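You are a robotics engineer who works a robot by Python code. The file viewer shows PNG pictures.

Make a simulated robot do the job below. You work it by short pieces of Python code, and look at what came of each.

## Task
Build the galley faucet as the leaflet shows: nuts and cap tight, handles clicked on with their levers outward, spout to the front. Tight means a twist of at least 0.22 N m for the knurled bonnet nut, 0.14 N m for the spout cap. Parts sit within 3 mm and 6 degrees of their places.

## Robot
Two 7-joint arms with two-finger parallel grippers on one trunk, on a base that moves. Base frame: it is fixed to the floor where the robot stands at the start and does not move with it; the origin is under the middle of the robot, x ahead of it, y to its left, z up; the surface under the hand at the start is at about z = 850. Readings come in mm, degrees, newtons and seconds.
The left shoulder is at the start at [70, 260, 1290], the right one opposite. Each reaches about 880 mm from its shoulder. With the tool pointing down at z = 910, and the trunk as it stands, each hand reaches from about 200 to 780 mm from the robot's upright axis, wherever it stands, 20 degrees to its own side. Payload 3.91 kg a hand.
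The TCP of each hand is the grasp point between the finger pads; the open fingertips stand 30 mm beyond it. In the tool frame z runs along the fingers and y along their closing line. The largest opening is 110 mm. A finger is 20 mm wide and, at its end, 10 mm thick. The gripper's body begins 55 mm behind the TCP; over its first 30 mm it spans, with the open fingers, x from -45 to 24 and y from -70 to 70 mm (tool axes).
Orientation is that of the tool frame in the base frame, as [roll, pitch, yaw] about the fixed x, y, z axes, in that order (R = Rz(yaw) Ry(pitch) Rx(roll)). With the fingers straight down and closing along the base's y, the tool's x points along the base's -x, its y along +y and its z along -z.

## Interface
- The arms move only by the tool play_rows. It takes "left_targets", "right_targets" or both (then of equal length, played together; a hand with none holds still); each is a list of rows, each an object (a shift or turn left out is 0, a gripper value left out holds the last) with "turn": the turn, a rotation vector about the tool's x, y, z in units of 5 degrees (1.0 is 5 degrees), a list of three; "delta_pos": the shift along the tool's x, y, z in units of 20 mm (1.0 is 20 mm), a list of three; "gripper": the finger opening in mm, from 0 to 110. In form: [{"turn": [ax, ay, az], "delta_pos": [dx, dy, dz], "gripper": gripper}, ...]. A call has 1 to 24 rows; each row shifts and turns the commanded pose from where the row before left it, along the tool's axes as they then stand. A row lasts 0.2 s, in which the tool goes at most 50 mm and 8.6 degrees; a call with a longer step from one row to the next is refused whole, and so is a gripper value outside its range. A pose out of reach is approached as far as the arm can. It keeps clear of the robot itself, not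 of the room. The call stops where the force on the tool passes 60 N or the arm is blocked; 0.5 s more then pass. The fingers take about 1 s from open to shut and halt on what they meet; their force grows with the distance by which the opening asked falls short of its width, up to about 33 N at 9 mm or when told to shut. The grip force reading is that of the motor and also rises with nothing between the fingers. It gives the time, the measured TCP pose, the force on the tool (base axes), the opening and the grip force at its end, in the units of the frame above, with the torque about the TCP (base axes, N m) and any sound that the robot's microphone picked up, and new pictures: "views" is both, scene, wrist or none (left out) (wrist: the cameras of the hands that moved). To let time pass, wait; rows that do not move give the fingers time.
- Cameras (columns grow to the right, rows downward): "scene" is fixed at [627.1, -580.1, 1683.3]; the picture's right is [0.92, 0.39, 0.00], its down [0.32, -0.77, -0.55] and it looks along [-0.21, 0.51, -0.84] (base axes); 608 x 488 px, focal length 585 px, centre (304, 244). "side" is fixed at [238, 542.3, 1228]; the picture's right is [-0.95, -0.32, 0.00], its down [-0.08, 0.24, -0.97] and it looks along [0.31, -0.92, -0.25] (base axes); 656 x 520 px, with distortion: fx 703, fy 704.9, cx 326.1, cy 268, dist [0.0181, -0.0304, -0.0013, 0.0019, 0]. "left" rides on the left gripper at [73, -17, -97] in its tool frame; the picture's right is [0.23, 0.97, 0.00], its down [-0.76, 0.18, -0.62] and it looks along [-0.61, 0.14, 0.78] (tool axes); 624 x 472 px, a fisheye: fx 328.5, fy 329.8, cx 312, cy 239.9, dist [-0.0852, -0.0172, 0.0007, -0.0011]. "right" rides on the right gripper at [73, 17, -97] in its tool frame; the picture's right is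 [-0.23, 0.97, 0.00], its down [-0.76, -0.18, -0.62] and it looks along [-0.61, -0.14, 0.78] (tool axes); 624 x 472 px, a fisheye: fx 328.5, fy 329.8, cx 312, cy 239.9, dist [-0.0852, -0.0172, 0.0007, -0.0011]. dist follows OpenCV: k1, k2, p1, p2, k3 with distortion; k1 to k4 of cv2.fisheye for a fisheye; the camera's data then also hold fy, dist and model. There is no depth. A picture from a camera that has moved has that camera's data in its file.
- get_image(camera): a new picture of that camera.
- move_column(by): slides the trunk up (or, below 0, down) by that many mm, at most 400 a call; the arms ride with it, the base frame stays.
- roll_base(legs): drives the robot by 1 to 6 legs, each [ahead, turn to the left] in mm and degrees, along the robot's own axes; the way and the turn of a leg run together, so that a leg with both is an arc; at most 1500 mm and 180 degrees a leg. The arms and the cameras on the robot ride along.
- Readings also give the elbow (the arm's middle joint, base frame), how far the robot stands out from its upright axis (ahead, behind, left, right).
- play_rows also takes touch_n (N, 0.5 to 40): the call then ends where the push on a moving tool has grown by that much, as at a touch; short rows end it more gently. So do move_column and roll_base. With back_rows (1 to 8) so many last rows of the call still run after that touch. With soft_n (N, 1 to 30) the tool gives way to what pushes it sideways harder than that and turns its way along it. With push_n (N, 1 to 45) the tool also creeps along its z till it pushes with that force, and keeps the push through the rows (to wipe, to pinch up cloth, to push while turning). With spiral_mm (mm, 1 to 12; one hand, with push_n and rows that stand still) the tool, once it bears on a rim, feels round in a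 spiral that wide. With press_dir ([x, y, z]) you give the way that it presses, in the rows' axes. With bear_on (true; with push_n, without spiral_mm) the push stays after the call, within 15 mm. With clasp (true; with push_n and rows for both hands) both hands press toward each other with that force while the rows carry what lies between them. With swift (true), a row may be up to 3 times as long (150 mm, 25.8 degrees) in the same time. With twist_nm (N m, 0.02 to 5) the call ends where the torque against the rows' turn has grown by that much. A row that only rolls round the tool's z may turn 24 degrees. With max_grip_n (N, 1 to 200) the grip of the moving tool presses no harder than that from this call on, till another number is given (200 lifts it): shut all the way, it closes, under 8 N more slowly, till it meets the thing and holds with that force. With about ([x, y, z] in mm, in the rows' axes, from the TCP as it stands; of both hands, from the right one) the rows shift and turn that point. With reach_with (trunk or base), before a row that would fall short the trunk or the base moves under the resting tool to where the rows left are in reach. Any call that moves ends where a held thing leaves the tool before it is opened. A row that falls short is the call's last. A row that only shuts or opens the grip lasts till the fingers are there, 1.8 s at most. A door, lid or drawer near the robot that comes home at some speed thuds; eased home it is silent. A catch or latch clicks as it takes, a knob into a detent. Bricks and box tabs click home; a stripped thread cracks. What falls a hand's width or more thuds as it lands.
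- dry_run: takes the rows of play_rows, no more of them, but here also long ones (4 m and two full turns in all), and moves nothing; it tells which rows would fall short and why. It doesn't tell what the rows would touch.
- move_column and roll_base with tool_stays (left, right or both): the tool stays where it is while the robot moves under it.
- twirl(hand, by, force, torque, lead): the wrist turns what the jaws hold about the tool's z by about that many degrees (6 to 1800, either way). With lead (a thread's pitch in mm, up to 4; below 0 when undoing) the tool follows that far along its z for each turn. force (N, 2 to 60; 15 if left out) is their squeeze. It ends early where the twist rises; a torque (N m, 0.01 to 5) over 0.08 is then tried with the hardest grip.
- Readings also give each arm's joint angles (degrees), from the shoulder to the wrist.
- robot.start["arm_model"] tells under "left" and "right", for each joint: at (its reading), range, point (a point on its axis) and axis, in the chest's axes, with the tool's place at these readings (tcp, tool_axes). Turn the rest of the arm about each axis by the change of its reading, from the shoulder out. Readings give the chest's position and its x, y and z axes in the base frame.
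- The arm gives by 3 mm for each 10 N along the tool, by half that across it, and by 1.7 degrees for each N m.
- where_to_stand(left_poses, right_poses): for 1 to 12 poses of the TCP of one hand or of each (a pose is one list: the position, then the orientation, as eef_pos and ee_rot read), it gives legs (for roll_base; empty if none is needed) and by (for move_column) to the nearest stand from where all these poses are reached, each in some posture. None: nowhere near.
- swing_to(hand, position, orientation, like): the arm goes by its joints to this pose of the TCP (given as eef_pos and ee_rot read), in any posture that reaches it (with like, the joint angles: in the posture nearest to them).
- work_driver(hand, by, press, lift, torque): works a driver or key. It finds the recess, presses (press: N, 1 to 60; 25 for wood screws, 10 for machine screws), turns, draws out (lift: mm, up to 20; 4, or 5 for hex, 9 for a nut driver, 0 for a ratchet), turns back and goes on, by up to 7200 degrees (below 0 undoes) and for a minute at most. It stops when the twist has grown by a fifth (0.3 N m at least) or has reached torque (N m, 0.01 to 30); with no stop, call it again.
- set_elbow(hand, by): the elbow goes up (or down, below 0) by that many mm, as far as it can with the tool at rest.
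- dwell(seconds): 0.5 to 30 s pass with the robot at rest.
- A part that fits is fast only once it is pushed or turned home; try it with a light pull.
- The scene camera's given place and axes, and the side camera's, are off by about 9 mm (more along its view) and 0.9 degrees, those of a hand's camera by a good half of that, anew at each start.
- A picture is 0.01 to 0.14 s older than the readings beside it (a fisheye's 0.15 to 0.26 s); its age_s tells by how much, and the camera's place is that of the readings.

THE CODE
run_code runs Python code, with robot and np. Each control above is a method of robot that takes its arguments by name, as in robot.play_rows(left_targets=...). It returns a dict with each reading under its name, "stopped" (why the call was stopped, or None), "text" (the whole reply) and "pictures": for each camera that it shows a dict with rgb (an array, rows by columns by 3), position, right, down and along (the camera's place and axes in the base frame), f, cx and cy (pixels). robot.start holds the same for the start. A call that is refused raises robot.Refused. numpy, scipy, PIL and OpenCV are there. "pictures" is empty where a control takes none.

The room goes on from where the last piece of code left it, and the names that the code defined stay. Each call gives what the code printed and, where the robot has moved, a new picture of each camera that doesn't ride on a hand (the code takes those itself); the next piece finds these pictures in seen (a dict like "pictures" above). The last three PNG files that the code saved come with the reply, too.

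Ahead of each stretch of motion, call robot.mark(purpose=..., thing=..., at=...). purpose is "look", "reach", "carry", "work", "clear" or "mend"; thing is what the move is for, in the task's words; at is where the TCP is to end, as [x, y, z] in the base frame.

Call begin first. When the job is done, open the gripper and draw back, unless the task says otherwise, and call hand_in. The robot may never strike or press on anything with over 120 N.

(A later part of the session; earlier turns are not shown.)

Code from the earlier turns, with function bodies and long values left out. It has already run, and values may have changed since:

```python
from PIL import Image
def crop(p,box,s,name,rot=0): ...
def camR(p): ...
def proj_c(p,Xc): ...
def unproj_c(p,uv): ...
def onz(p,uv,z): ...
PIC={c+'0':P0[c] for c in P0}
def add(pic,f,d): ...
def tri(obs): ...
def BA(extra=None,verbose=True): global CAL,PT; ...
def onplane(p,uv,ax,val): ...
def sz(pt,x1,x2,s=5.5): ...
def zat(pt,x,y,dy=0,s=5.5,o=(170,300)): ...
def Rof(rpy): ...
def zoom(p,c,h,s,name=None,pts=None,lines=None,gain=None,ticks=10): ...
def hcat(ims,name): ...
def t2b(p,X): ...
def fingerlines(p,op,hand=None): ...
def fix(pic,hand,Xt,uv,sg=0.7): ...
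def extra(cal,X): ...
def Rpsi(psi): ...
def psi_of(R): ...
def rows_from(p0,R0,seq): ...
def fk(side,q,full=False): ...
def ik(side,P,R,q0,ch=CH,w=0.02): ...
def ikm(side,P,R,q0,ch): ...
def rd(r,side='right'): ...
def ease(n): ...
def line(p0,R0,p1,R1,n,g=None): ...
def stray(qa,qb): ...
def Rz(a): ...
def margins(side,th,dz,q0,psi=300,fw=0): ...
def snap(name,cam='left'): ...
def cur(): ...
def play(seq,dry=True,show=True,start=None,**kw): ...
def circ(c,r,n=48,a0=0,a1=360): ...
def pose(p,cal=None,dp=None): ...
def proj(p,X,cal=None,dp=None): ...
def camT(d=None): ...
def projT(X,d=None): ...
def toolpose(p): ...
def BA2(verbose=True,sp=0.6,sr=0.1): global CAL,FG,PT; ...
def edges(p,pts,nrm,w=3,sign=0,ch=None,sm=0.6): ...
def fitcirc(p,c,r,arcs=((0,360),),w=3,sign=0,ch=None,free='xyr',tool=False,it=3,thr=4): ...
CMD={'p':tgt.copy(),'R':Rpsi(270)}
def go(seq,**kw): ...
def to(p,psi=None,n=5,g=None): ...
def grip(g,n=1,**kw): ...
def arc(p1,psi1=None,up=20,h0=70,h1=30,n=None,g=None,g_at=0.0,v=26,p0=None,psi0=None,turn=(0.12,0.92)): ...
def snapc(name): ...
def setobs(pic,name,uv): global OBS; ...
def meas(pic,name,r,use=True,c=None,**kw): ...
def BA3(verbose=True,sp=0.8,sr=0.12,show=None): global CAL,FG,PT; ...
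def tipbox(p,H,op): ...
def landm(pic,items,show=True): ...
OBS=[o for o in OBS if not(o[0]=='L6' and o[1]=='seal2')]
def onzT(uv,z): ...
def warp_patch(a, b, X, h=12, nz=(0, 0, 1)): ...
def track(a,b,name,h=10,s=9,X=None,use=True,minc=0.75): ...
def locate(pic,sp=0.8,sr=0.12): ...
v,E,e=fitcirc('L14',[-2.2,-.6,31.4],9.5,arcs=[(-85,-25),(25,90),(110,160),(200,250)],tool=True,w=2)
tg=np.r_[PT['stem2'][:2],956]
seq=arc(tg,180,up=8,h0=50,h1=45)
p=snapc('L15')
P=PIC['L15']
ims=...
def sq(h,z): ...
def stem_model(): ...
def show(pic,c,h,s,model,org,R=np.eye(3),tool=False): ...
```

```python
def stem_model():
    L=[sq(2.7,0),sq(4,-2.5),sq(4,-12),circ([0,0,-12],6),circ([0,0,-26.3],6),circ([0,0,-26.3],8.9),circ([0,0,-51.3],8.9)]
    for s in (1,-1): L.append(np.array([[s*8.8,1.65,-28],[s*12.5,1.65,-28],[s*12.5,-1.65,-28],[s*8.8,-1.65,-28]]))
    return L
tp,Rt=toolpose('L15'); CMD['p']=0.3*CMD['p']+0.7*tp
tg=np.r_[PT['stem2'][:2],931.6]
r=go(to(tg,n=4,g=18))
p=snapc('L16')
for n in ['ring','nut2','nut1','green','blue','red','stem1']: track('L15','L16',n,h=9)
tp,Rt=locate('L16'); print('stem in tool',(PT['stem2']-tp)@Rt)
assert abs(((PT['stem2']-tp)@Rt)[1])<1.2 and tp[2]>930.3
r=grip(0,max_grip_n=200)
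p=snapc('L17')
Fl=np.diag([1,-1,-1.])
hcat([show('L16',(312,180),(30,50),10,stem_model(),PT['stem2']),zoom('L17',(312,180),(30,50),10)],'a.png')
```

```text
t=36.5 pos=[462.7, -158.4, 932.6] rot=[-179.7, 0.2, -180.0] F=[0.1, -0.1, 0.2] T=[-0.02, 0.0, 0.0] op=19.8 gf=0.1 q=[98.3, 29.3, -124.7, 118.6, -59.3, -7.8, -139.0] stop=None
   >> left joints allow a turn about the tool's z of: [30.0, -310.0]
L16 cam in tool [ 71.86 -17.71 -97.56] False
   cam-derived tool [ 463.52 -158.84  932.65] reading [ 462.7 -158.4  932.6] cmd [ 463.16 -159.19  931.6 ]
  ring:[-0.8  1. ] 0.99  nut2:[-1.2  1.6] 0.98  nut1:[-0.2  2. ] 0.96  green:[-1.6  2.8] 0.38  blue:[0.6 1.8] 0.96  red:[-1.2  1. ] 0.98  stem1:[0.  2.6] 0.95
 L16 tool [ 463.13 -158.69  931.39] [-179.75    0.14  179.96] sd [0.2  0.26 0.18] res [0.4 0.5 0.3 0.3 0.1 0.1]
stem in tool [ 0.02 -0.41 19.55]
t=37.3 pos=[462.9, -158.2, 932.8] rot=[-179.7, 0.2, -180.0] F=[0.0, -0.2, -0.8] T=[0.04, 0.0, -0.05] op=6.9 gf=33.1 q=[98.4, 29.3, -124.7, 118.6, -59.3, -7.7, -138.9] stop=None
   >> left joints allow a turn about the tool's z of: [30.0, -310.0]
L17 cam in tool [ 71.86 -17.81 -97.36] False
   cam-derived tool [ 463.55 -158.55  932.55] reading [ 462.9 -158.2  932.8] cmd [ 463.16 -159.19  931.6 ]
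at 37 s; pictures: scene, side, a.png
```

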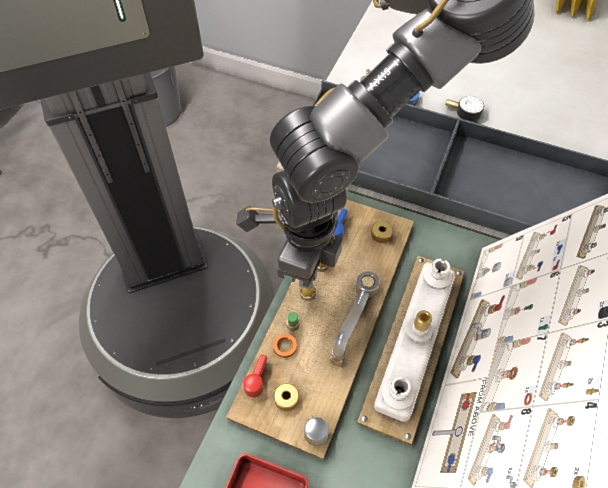

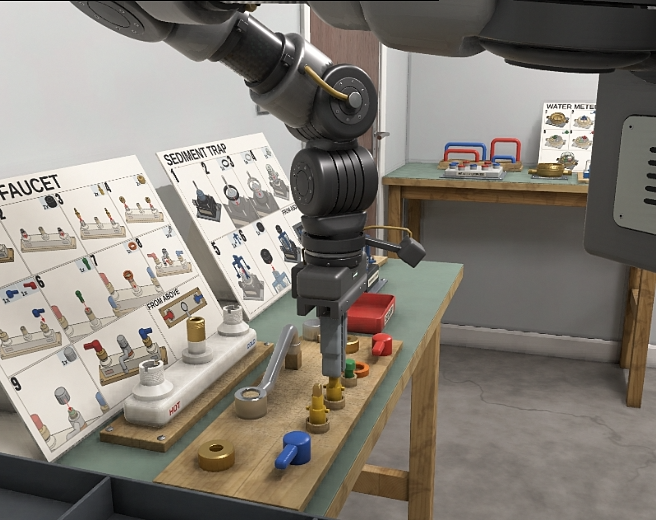

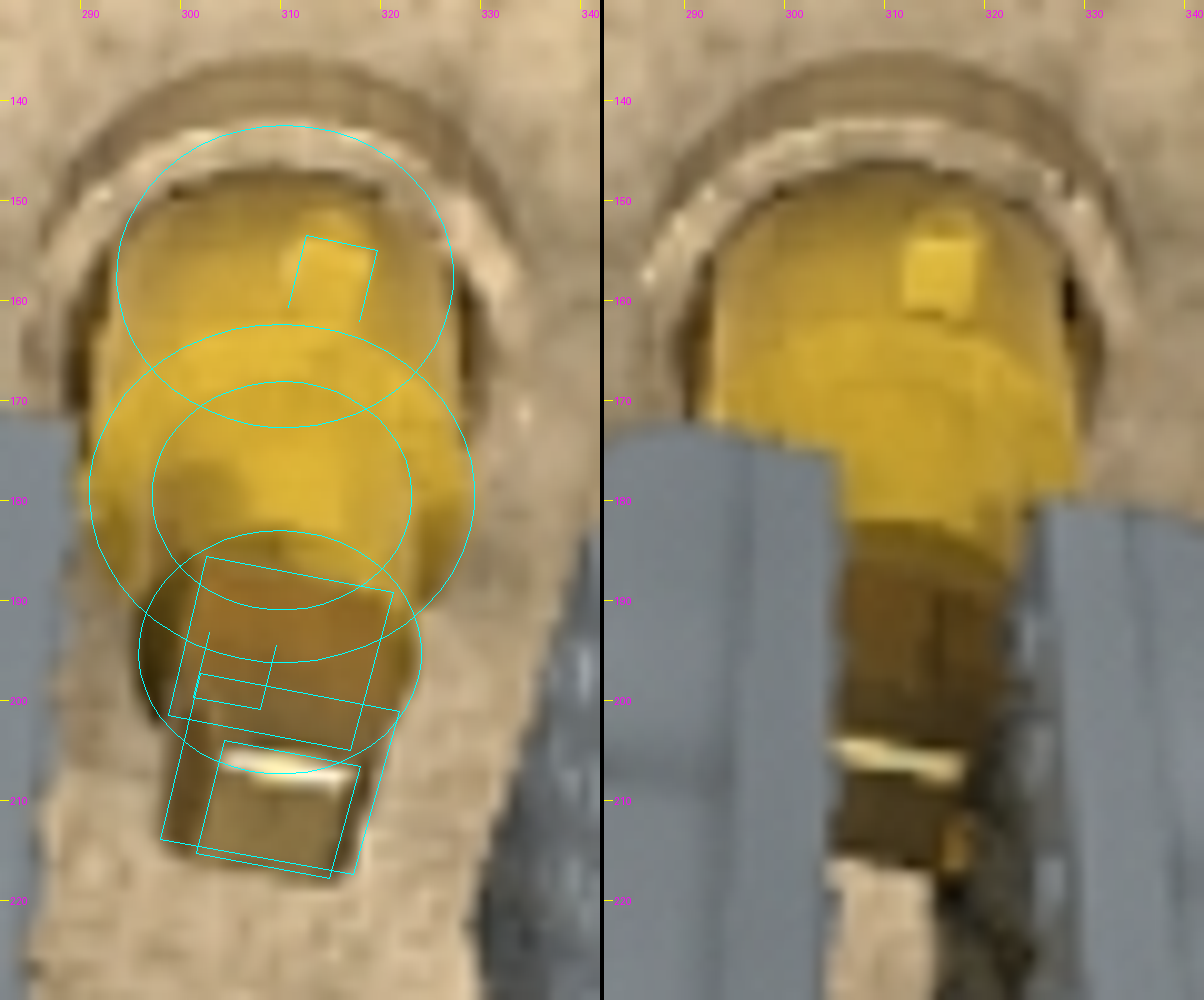

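```python
tg=np.r_[PT['cold'][:2]+[-1.0,0],1008]
robot.mark(purpose='carry',thing='first stem to the cold well',at=[645.8,-273.3,971.5])
seq=arc(tg,270,up=25,h0=110,h1=22); print(np.array([s[0] for s in seq]).round(0).tolist())
r=go(seq)
p=snapc('L18'); snap('S18','side')
for n in ['s_cb','s_cf','nut2','ring','cap','green']: track('L11','L18',n,h=8)
tp,Rt=locate('L18'); print('well in tool',(PT['cold']-tp)@Rt)
a=zoom('L18',(312,170),(35,55),10)
b=zoom('L18',(312,170),(35,55),10,lines=[projT(np.array([0.3,0,19.6])+np.array(l)@Fl) for l in stem_model()]+[proj('L18',circ(PT['cold'],9.5))])
hcat([a,b],'a.png')
hcat([zoom('S18',(231,285),(20,35),14),show('S18',(231,285),(20,35),14,stem_model()+[(circ(PT['cold'],12.7)-(tp+Rt@[0.3,0,19.6]))@(Rt@Fl)],tp+Rt@[0.3,0,19.6],Rt@Fl)],'b.png')
```

```text
[[463.0, -159.0, 937.0], [463.0, -159.0, 946.0], [463.0, -159.0, 957.0], [464.0, -160.0, 971.0], [468.0, -162.0, 985.0], [476.0, -168.0, 1000.0], [489.0, -175.0, 1012.0], [504.0, -185.0, 1021.0], [521.0, -195.0, 1027.0], [538.0, -206.0, 1030.0], [556.0, -217.0, 1032.0], [573.0, -228.0, 1032.0], [589.0, -238.0, 1030.0], [603.0, -247.0, 1028.0], [616.0, -255.0, 1025.0], [627.0, -262.0, 1021.0], [636.0, -268.0, 1017.0], [642.0, -272.0, 1013.0], [645.0, -273.0, 1008.0]]
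t=41.5 pos=[645.3, -272.4, 1007.8] rot=[179.9, -0.1, -89.8] F=[0.1, 0.7, 0.3] T=[0.01, 0.0, 0.0] op=6.9 gf=32.3 q=[101.2, 20.8, -121.8, 65.1, -68.6, 21.1, -88.5] stop=None
   >> left joints allow a turn about the tool's z of: [100.0, -270.0]
L18 cam in tool [ 73.04 -17.87 -98.6 ] False
   cam-derived tool [ 645.96 -272.48 1009.07] reading [ 645.3 -272.4 1007.8] cmd [ 644.81 -273.34 1008.  ]
  s_cb:[-0.4 -0.4] 0.97  s_cf:[-0.6 -0.4] 0.96  nut2:[-0.8 -0.4] 0.99  ring:[-0.4 -0.4] 0.97  cap:[0.6 0.2] 1.00  green:[-0.6  0. ] 0.86
 L18 tool [ 645.59 -272.24 1009.1 ] [179.77   0.   -89.89] sd [0.34 0.33 0.36] res [0.  0.2 0.5 0.3 1.  0.1]
well in tool [ 1.1  -0.55 84.49]
at 41 s; pictures: scene, side, a.png, b.png
```

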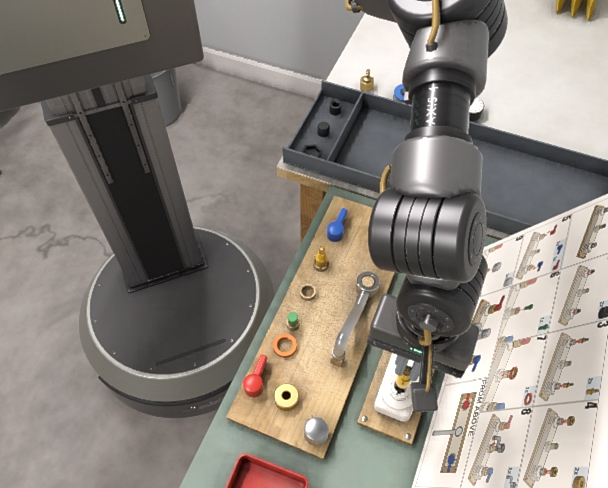

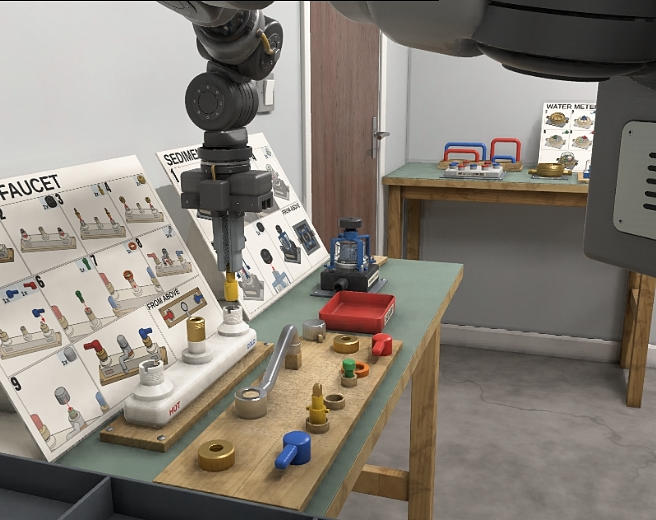

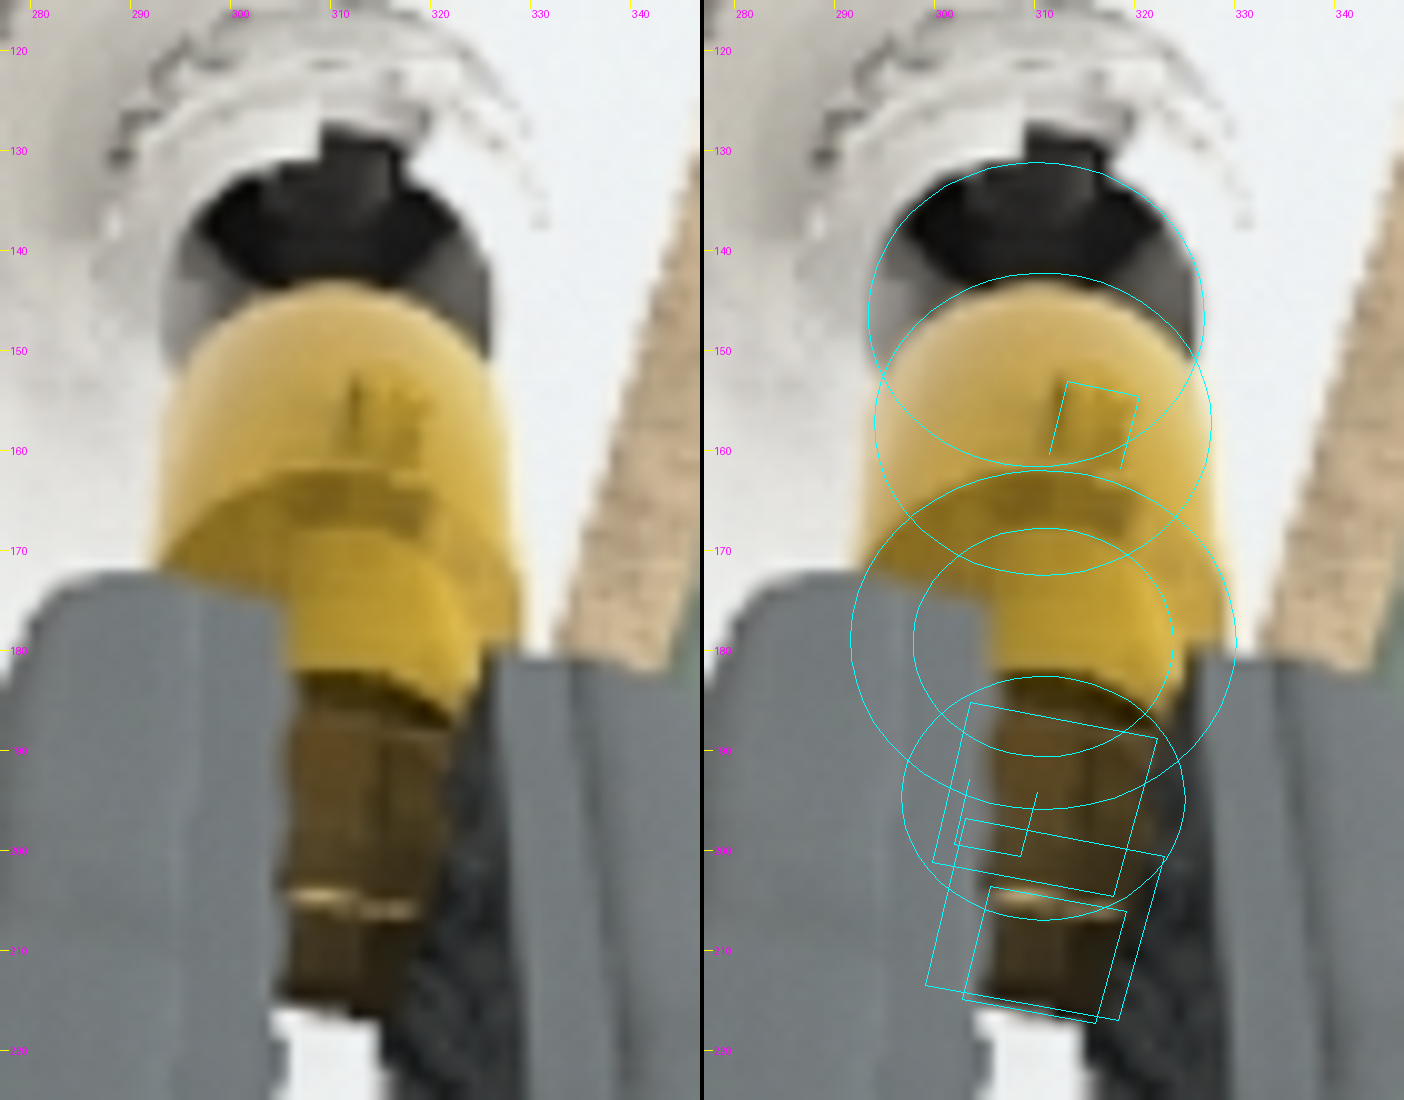

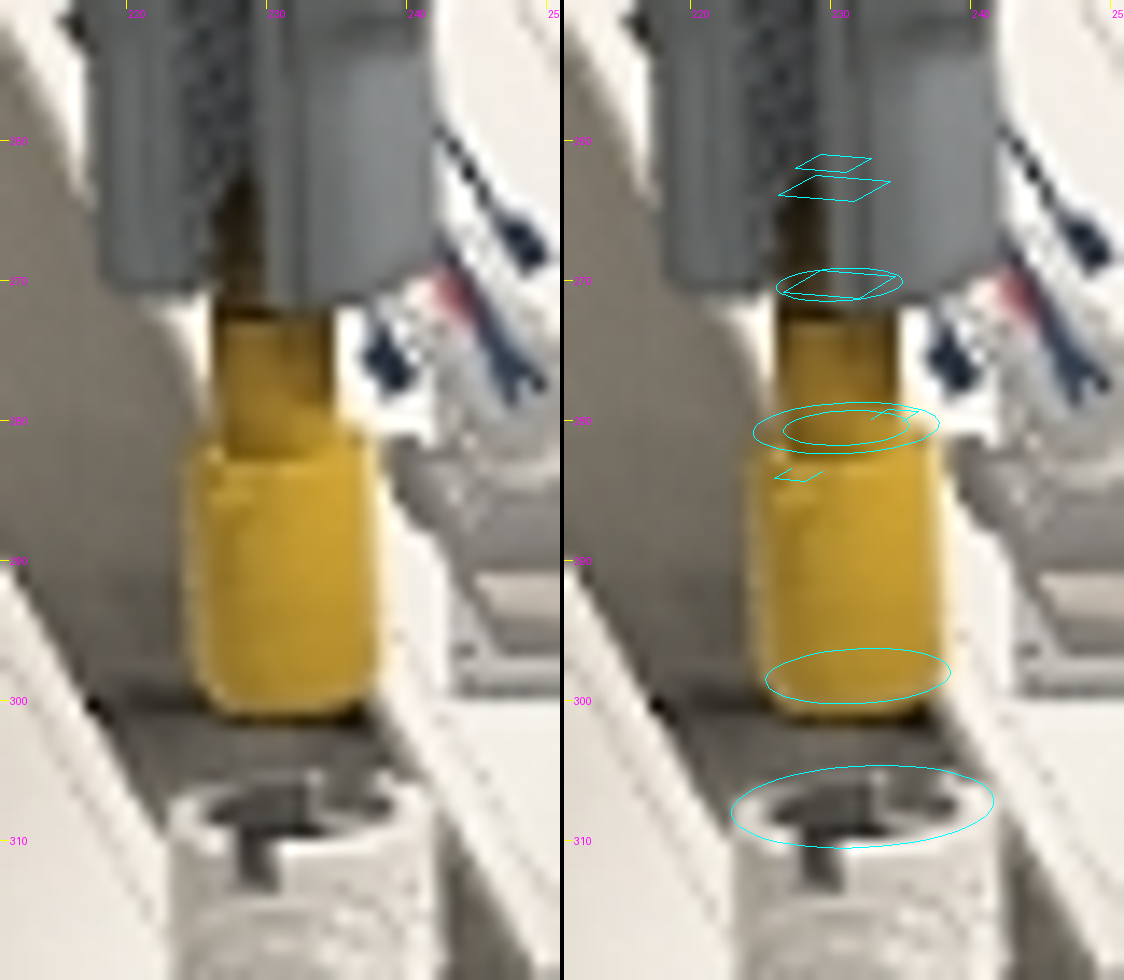

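```python
CMD['p']=tp.copy(); c=tp.copy()
d=np.array([0.5,-0.8,0])
zs=[-3,-7,-10,-12,-14,-16,-19,-22,-25,-28,-31,-33,-34.5,-36,-37.5,-39,-40.5,-42]
r=go([(c+d+[0,0,z],Rpsi(270),None) for z in zs],touch_n=4.0)
p=snapc('L19'); snap('S19','side')
for n in ['s_cb','s_cf','nut2','ring','cap','green']: track('L11','L19',n,h=8)
tp,Rt=locate('L19'); print('well in tool',(PT['cold']-tp)@Rt)
a=zoom('L19',(312,170),(35,55),10)
hcat([a,zoom('S19',(231,305),(20,35),14)],'a.png')
```

```text
t=45.1 pos=[645.7, -272.6, 973.7] rot=[179.9, -0.1, -89.8] F=[-1.5, 0.4, 0.1] T=[0.01, -0.01, -0.01] op=6.9 gf=32.6 q=[97.3, 20.1, -122.3, 62.8, -65.9, 19.6, -88.8] stop=stopped in row 16 (left hand): the force on the tool changed by as much as was asked; the commanded pose now lies on the row's line, as far along as the tool got
   >> left joints allow a turn about the tool's z of: [100.0, -270.0]
   >> stopped in row 16 (left hand): the force on the tool changed by as much as was asked; the commanded pose now lies on the row's line, as far along as the tool got
L19 cam in tool [ 74.23 -17.37 -96.  ] False
   cam-derived tool [ 645.7  -274.    972.32] reading [ 645.7 -272.6  973.7] cmd [ 646.09 -273.04  967.1 ]
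  s_cb:[2. 0.] 0.97  s_cf:[1.8 0.2] 0.93  nut2:[1.  0.4] 0.99  ring:[1.  0.2] 0.98  cap:[1.  0.2] 1.00  green:[0.8 0. ] 0.98
 L19 tool [ 646.53 -273.73  972.75] [179.89  -0.09 -89.94] sd [0.29 0.29 0.3 ] res [0.2 0.2 0.1 0.1 0.3 0.1]
well in tool [-0.46  0.62 48.14]
at 45 s; pictures: scene, side, a.png
```

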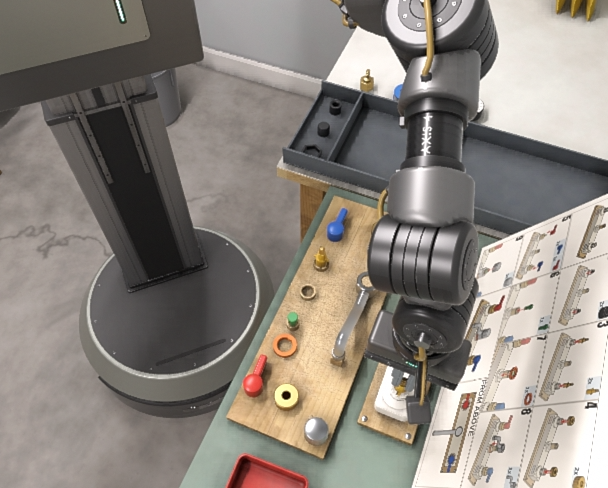

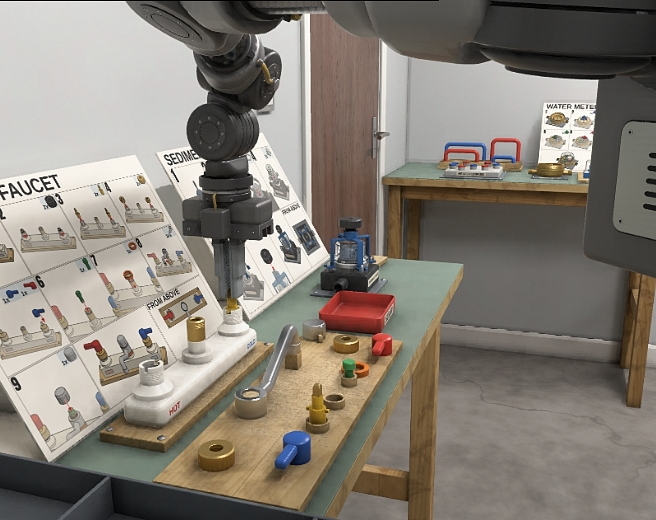

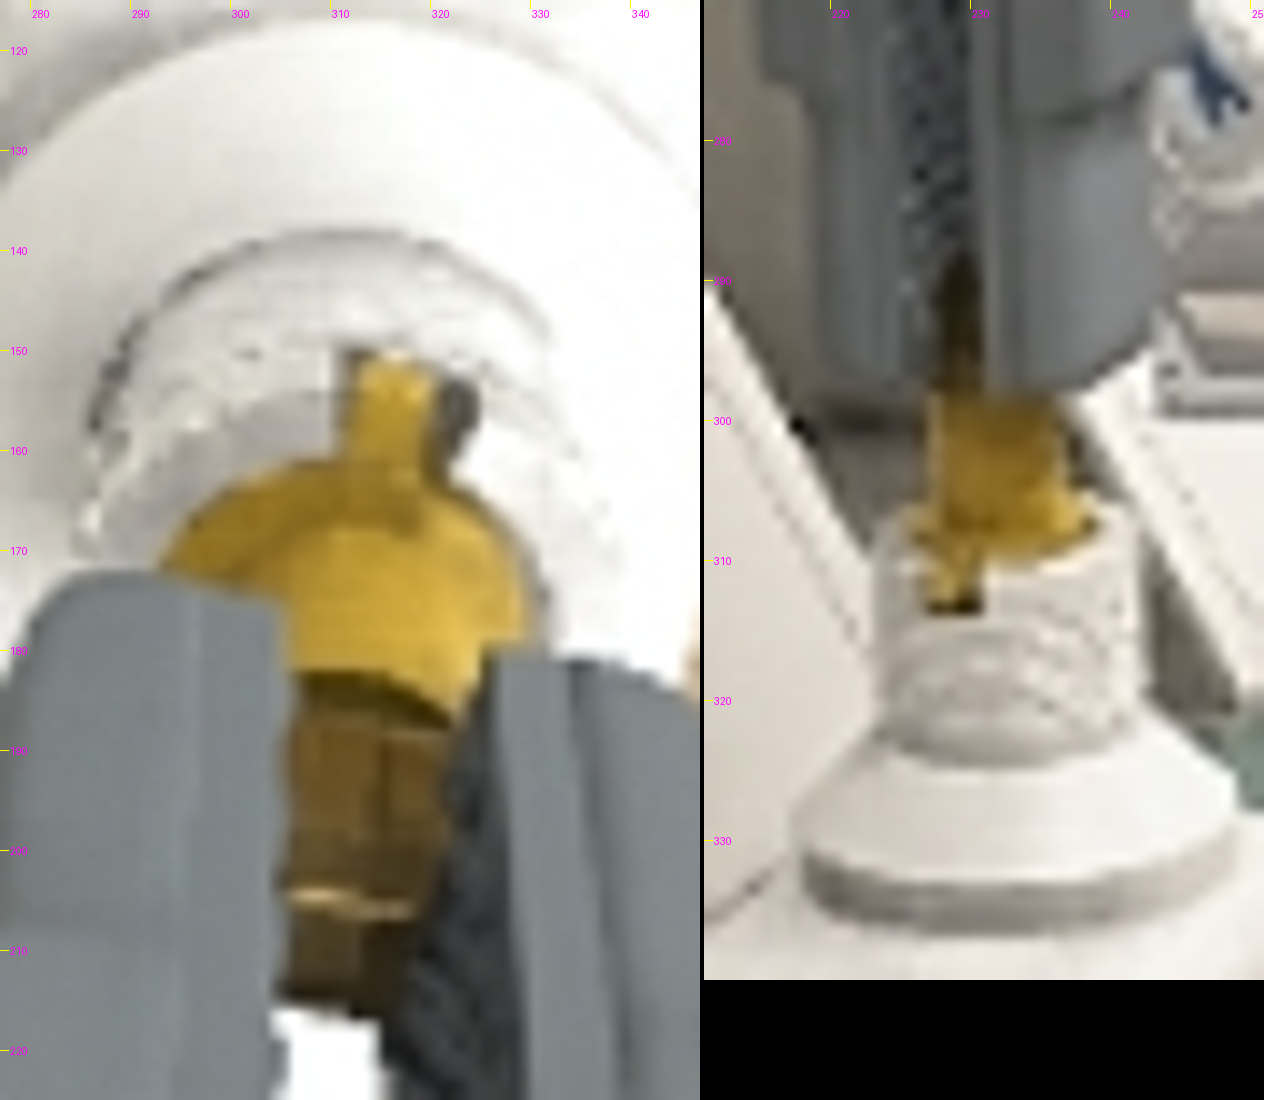

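```python
robot.mark(purpose='work',thing='press the first stem home',at=[646,-273.5,972])
r=robot.play_rows(left_targets=[{}]*5,push_n=10); rd(r,'left')
p=snapc('L20')
for n in ['s_cb','s_cf','nut2','ring','cap','green']: track('L19','L20',n,h=8)
tp,Rt=locate('L20')
robot.mark(purpose='clear',thing='first stem',at=[646,-273.5,972])
r=grip(20,n=2)
p=snapc('L21'); snap('S21','side')
for n in ['s_cb','s_cf','nut2','ring','cap','green']: track('L19','L21',n,h=8)
tp,Rt=locate('L21')
hcat([zoom('L20',(312,170),(30,50),9),zoom('L21',(312,170),(30,50),9),zoom('S21',(231,305),(15,30),14)],'a.png')
```

```text
t=46.3 pos=[645.5, -272.6, 973.6] rot=[-180.0, 0.0, -89.8] F=[-1.0, 0.7, 10.2] T=[0.13, 0.01, 0.03] op=6.9 gf=32.5 q=[97.2, 19.9, -122.4, 62.5, -65.8, 19.5, -88.9] stop=None
   >> left joints allow a turn about the tool's z of: [100.0, -270.0]
L20 cam in tool [ 74.36 -18.14 -96.5 ] False
   cam-derived tool [ 646.58 -274.22  972.59] reading [ 645.5 -272.6  973.6] cmd [ 646.09 -273.04  967.1 ]
  s_cb:[ 0.  -0.6] 0.98  s_cf:[-0.2 -0.4] 0.93  nut2:[ 0.  -0.2] 0.99  ring:[0. 0.] 0.99  cap:[ 0.  -0.2] 1.00  green:[0.  0.2] 0.99
 L20 tool [ 646.32 -273.87  972.58] [-179.95   -0.03  -89.89] sd [0.27 0.28 0.29] res [0.1 0.1 0.1 0.1 0.1 0.2]
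t=48.1 pos=[645.9, -273.1, 973.6] rot=[179.6, 0.1, -89.8] F=[0.4, 0.2, -0.3] T=[-0.02, 0.02, 0.05] op=20.0 gf=0.0 q=[97.3, 19.8, -122.4, 62.2, -66.1, 20.1, -89.1] stop=None
   >> left joints allow a turn about the tool's z of: [100.0, -270.0]
L21 cam in tool [ 74.   -18.46 -97.26] False
   cam-derived tool [ 647.37 -274.26  973.4 ] reading [ 645.9 -273.1  973.6] cmd [ 646.09 -273.04  967.1 ]
  s_cb:[-1.  -0.2] 0.97  s_cf:[-0.6 -0.2] 0.92  nut2:[0.  0.4] 0.99  ring:[-0.2  0.6] 0.99  cap:[-0.2 -0.2] 1.00  green:[-0.2  0.8] 0.99
 L21 tool [ 646.69 -274.05  972.71] [179.68   0.1  -89.86] sd [0.28 0.28 0.29] res [0.1 0.1 0.2 0.1 0.1 0.2]
at 48 s; pictures: scene, side, a.png
```

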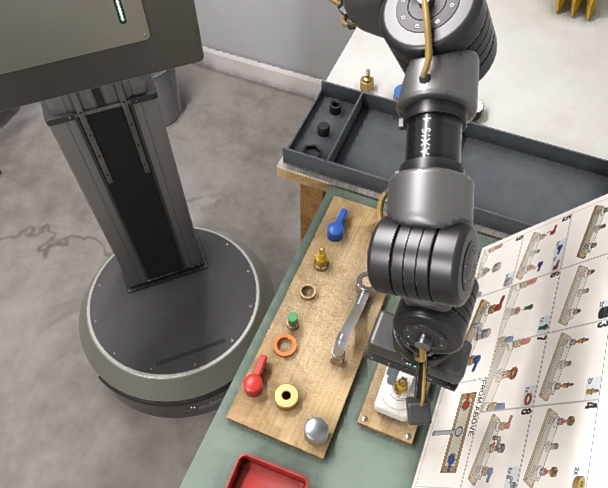

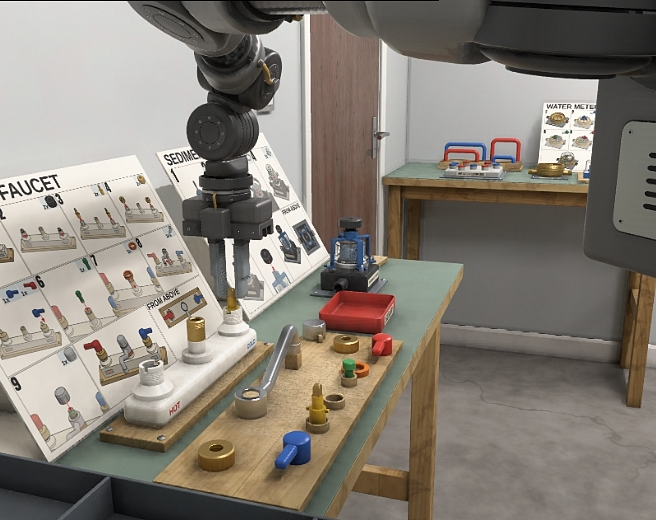

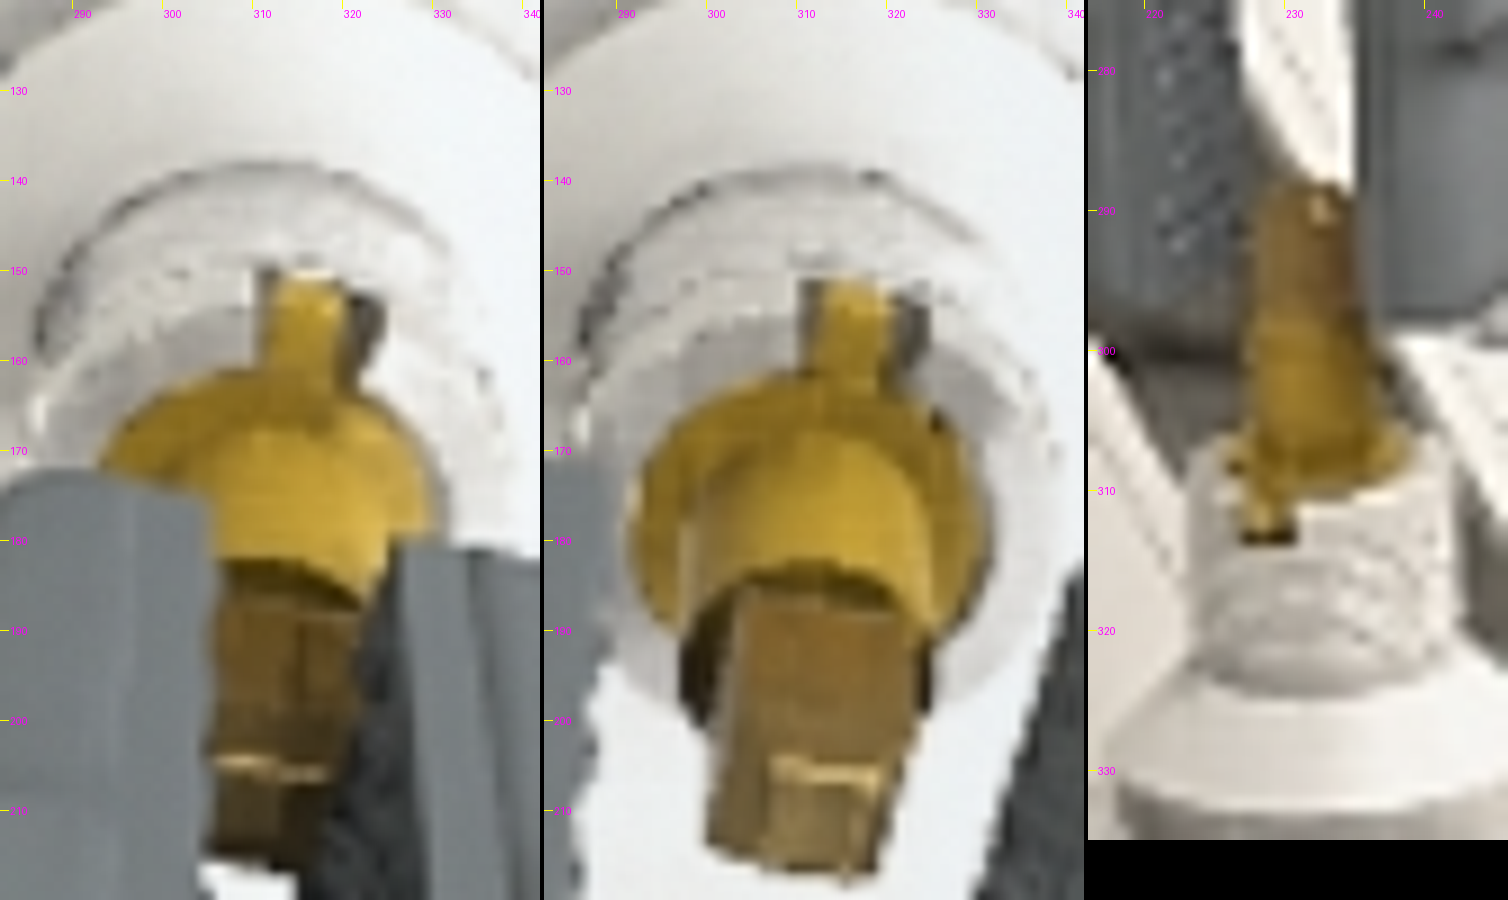

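```python
CMD['p']=tp.copy()
tg=np.r_[PT['stem1'][:2]+[1.0,0],954]
robot.mark(purpose='reach',thing='second stem',at=[463,-101.3,931.6])
seq=arc(tg,180,up=16,h0=30,h1=50); print(np.array([s[0] for s in seq]).round(0).tolist())
r=go(seq)
p=snapc('L22')
for n in ['ring','nut2','nut1','green','blue','red','stem1']: track('L15','L22',n,h=9)
tp,Rt=locate('L22'); print('stem in tool',(PT['stem1']-tp)@Rt)
hcat([show('L22',(312,160),(25,40),12,stem_model(),PT['stem1']),zoom('L22',(312,160),(25,40),12)],'a.png')
Image.fromarray(p['rgb']).resize((1248,944),Image.BICUBIC).save('b.png')
```

```text
[[647.0, -274.0, 979.0], [647.0, -274.0, 987.0], [642.0, -270.0, 996.0], [633.0, -261.0, 1000.0], [622.0, -250.0, 1003.0], [609.0, -238.0, 1004.0], [595.0, -225.0, 1004.0], [580.0, -211.0, 1004.0], [565.0, -197.0, 1003.0], [550.0, -182.0, 1001.0], [535.0, -168.0, 998.0], [520.0, -154.0, 994.0], [507.0, -142.0, 990.0], [494.0, -130.0, 986.0], [484.0, -120.0, 980.0], [475.0, -111.0, 974.0], [468.0, -105.0, 967.0], [465.0, -102.0, 960.0], [464.0, -101.0, 954.0]]
t=52.3 pos=[462.9, -99.9, 948.4] rot=[-179.7, 0.1, -179.8] F=[0.5, -0.3, -0.5] T=[-0.01, -0.02, 0.03] op=20.0 gf=0.1 q=[100.2, 37.9, -123.6, 129.4, -63.3, -10.7, -137.1] stop=None
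   >> left joints allow a turn about the tool's z of: [30.0, -310.0]
L22 cam in tool [ 72.19 -18.35 -96.83] False
   cam-derived tool [ 463.51 -101.3   947.75] reading [462.9 -99.9 948.4] cmd [ 464.04 -101.28  954.  ]
  ring:[ 3.  -0.2] 0.95  nut2:[ 1.4 -1. ] 0.94  nut1:[-1. -2.] 0.93  green:[ 3.  -1.2] 0.69  blue:[-3.4 -0.4] 0.93  red:[ 8.8 -3.4] 0.44  stem1:[ 1.  -1.8] 0.85
 L22 tool [ 462.64 -101.78  950.72] [-179.69    0.07 -179.89] sd [0.26 0.27 0.34] res [0.6 0.5 0.2 2.  0.6]
stem in tool [-0.35  0.72 38.9 ]
at 52 s; pictures: scene, side, a.png, b.png
```

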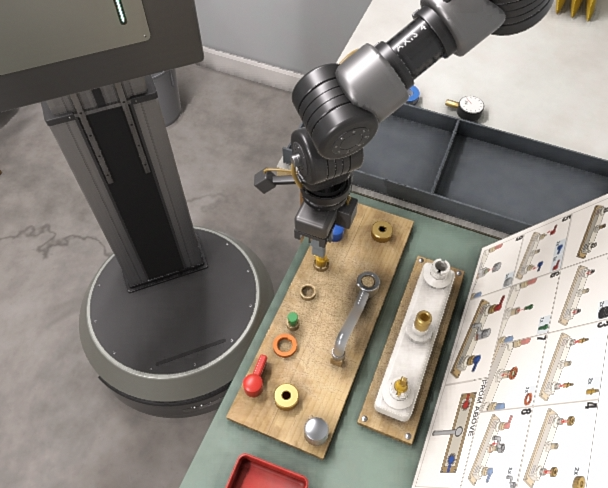

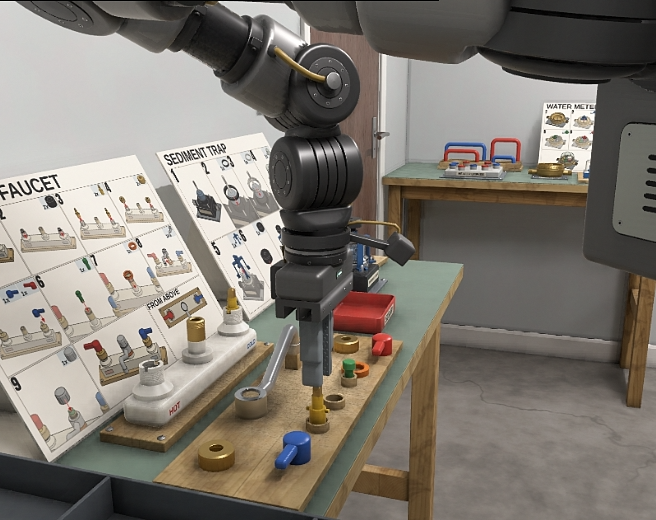

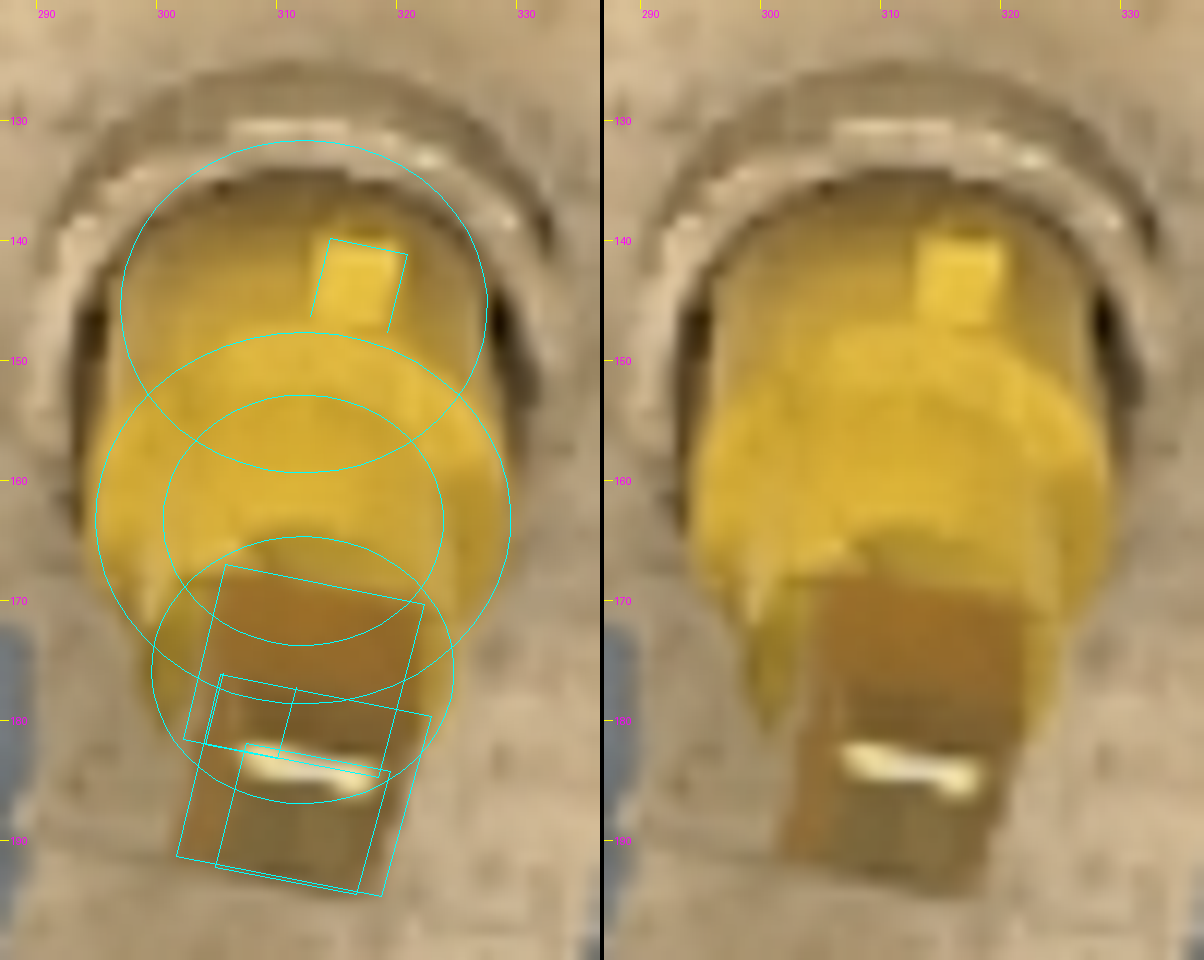

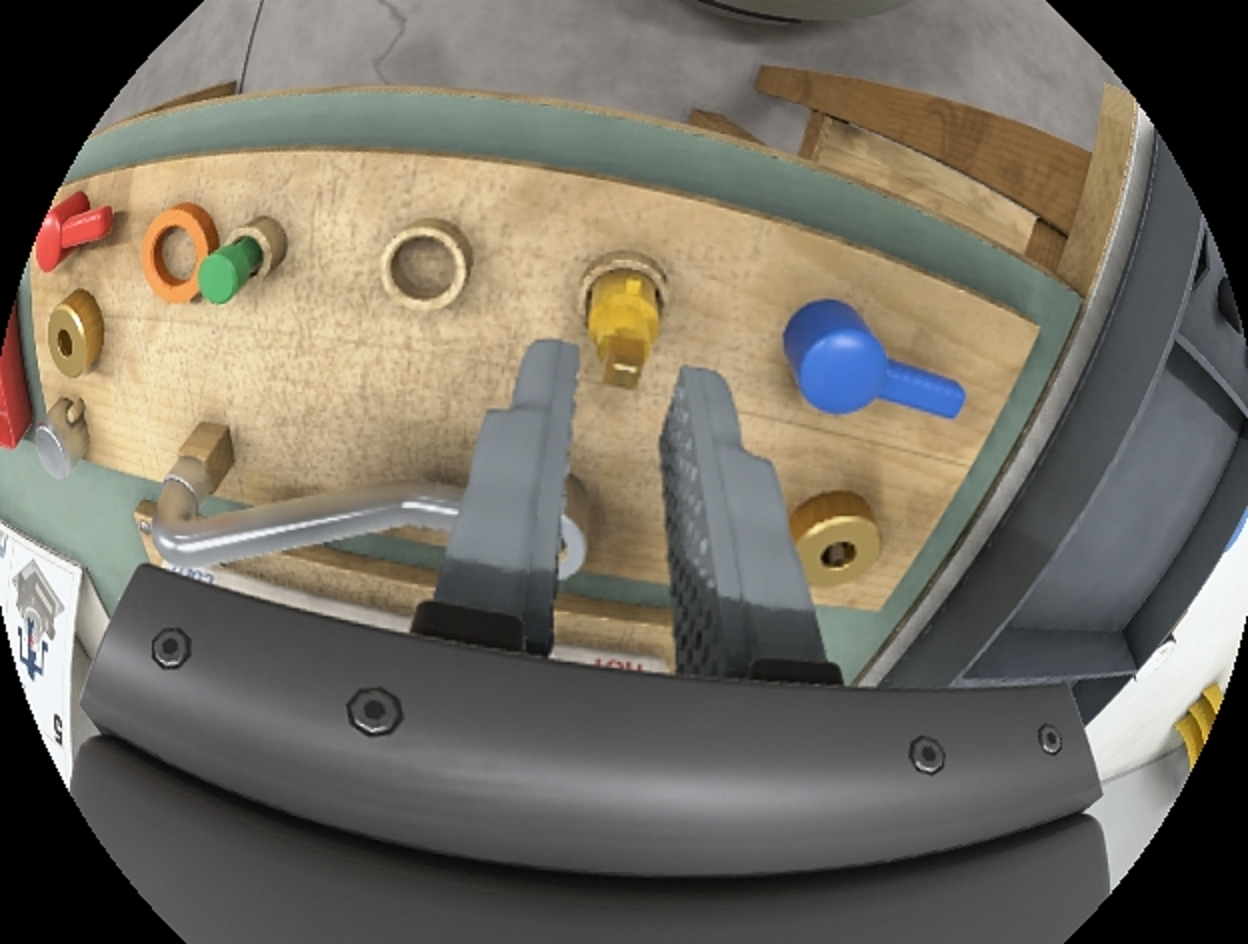

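```python
OBS=[o for o in OBS if o[0]!='L22']
P=PIC['L22']
ims=[meas('L22','ring',11.6,w=2),meas('L22','nut2',6.9,w=2,sign=1),meas('L22','nut1',6.9,w=2,sign=1),meas('L22','green',7.9,w=2,arcs=[(-120,60)]),meas('L22','blue',13.3,w=2.5,arcs=[(-70,60)],free='xy',use=False)]
hcat(ims,'a.png')
setobs('L22','stem1',(312.0,188.2)); setobs('L22','b_hf',(520.3,162.3))
tp,Rt=locate('L22'); print('stem in tool',(PT['stem1']-tp)@Rt)
hcat([zoom('L22',(420,182),28,8,pts=proj('L22',PT['blue'])),zoom('L22',(520,162),12,14,pts=proj('L22',PT['b_hf'])),zoom('L22',(440,303),12,14,pts=proj('L22',PT['b_hb']))],'b.png')
```

```text
L22 ring [ 465.51 -257.1   867.42   11.57] 0.12 [ 87.02 128.11]
L22 nut2 [ 500.01 -330.35  876.06    6.58] 0.1 [ 32.43 171.55]
L22 nut1 [535.62  -4.17 876.14   6.78] 0.1 [419.41 277.51]
L22 green [ 463.16 -220.03  890.26    7.95] 0.07 [108.51 139.93]
L22 blue [463.49 -36.87 882.03  13.3 ] 0.13 [422.11 187.65]

 L22 tool [ 463.29 -101.43  949.87] [-179.7     0.18 -179.94] sd [0.24 0.23 0.2 ] res [0.1 0.3 0.2 0.1 0.6 1.8]
stem in tool [ 0.37  0.35 38.05]
at 52 s; pictures: a.png, b.png
```

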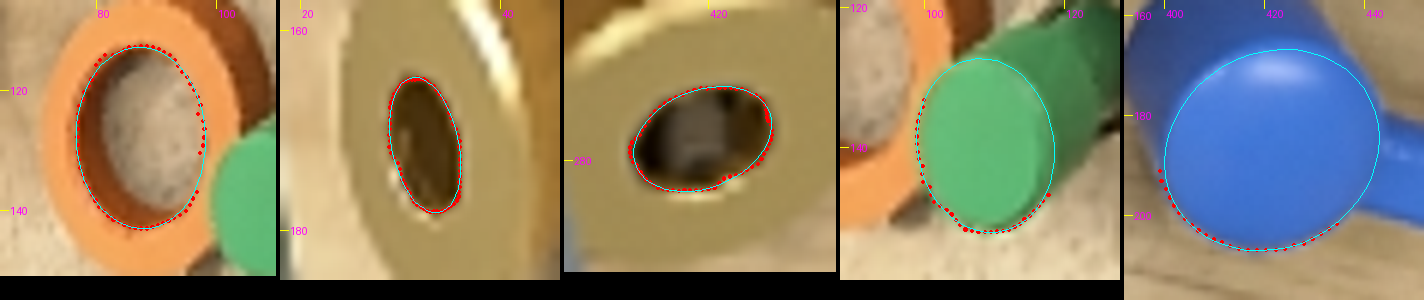

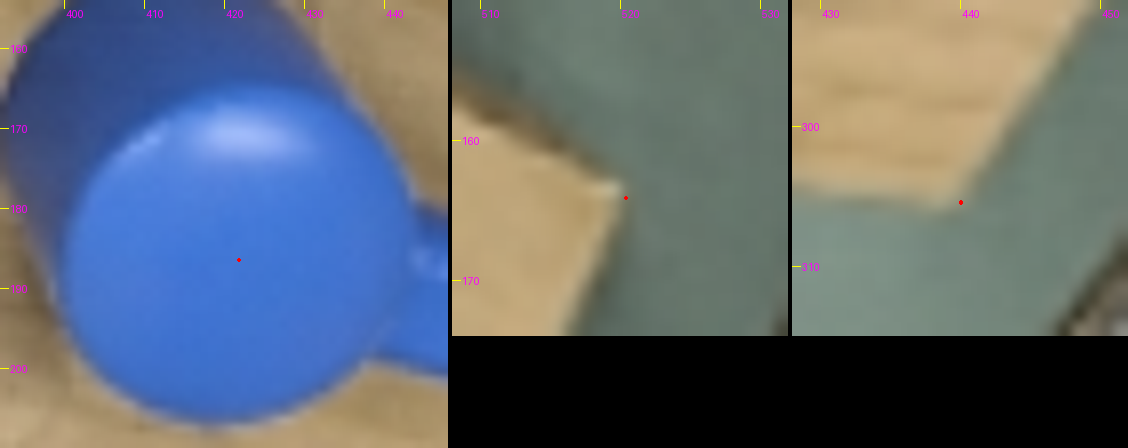

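```python
OBS=[o for o in OBS if not(o[0]=='L22' and o[1]=='b_hf')]
CMD['p']=tp.copy(); CMD['p'][2]=949.5
tg=np.r_[PT['stem1'][:2],931.6]
r=go(to(tg,n=4))
p=snapc('L23')
for n in ['ring','nut2','nut1','green','stem1']: track('L22','L23',n,h=8)
tp,Rt=locate('L23'); st_off=(PT['stem1']-tp)@Rt; print('stem in tool',st_off)
assert abs(st_off[1])<1.2 and 930.3<tp[2]<933.5
r=grip(0)
assert 6.3<r['left_opening']<7.6
CMD['p']=tp.copy()
tg=np.r_[PT['hot'][:2]+[-0.7,0],1008]
robot.mark(purpose='carry',thing='second stem to the hot well',at=[645.6,-69.2,972.5])
seq=arc(tg,270,up=25,h0=80,h1=25)
r=go(seq)
p=snapc('L24'); snap('S24','side')
for n in ['s_hb','nut1','hub','blue']: track('L5','L24',n,h=9)
tp,Rt=locate('L24'); print('well in tool',(PT['hot']-tp)@Rt)
so=np.array([st_off[0],0,st_off[2]])
a=zoom('L24',(312,170),(35,55),10)
b=zoom('L24',(312,170),(35,55),10,lines=[projT(so+np.array(l)@Fl) for l in stem_model()]+[proj('L24',circ(PT['hot'],9.5))])
hcat([a,b],'a.png')
hcat([zoom('S24',(148,340),(22,38),12),show('S24',(148,340),(22,38),12,stem_model()+[(circ(PT['hot'],12.7)-(tp+Rt@so))@(Rt@Fl)],tp+Rt@so,Rt@Fl)],'b.png')
```

```text
t=53.4 pos=[462.3, -101.0, 930.6] rot=[-179.5, 0.1, -179.8] F=[0.7, -0.2, 0.3] T=[0.0, -0.01, -0.01] op=20.0 gf=0.2 q=[97.5, 37.5, -124.0, 127.8, -62.4, -12.9, -138.4] stop=None
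   >> left joints allow a turn about the tool's z of: [30.0, -310.0]
L23 cam in tool [ 71.99 -17.09 -96.48] False
   cam-derived tool [ 463.16 -100.61  929.72] reading [ 462.3 -101.   930.6] cmd [ 463.04 -101.28  931.6 ]
  ring:[ 2.4 -1.4] 0.99  nut2:[ 1.4 -1. ] 0.97  nut1:[ 0.4 -1.8] 0.95  green:[ 2.2 -1.4] 0.94  stem1:[ 2.2 -2.4] 0.88
 L23 tool [ 463.35 -101.35  931.29] [-179.62    0.17 -179.88] sd [0.21 0.21 0.23] res [0.4 0.2 0.2 0.3 0.2]
stem in tool [ 0.36  0.2  19.47]
t=54.1 pos=[462.2, -101.2, 931.1] rot=[-179.7, 0.1, -179.6] F=[-0.4, 0.5, 1.4] T=[-0.03, -0.02, 0.01] op=6.5 gf=33.1 q=[97.5, 37.5, -124.0, 127.8, -62.4, -12.8, -138.4] stop=None
   >> left joints allow a turn about the tool's z of: [30.0, -310.0]
t=58.4 pos=[645.2, -68.9, 1005.3] rot=[-180.0, -0.1, -90.1] F=[0.5, 0.4, 0.4] T=[-0.01, -0.02, 0.0] op=6.5 gf=33.5 q=[108.9, 52.5, -123.7, 102.4, -69.5, 7.2, -86.1] stop=None
   >> left joints allow a turn about the tool's z of: [90.0, -260.0]
L24 cam in tool [ 73.14 -18.23 -98.77] False
   cam-derived tool [ 646.3   -69.15 1006.68] reading [ 645.2  -68.9 1005.3] cmd [ 644.95  -69.19 1008.  ]
  s_hb:[-2.6  0. ] 0.96  nut1:[-2.2  0.2] 0.99  hub:[-1.8  0. ] 0.85  blue:[-1.4  0.2] 0.96
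 L24 tool [ 644.69  -69.27 1006.17] [179.95  -0.05 -90.08] sd [0.38 0.34 0.36] res [0.1 0.2 0.2 0.1]
well in tool [-0.15 -1.03 81.66]
at 58 s; pictures: scene, side, a.png, b.png
```

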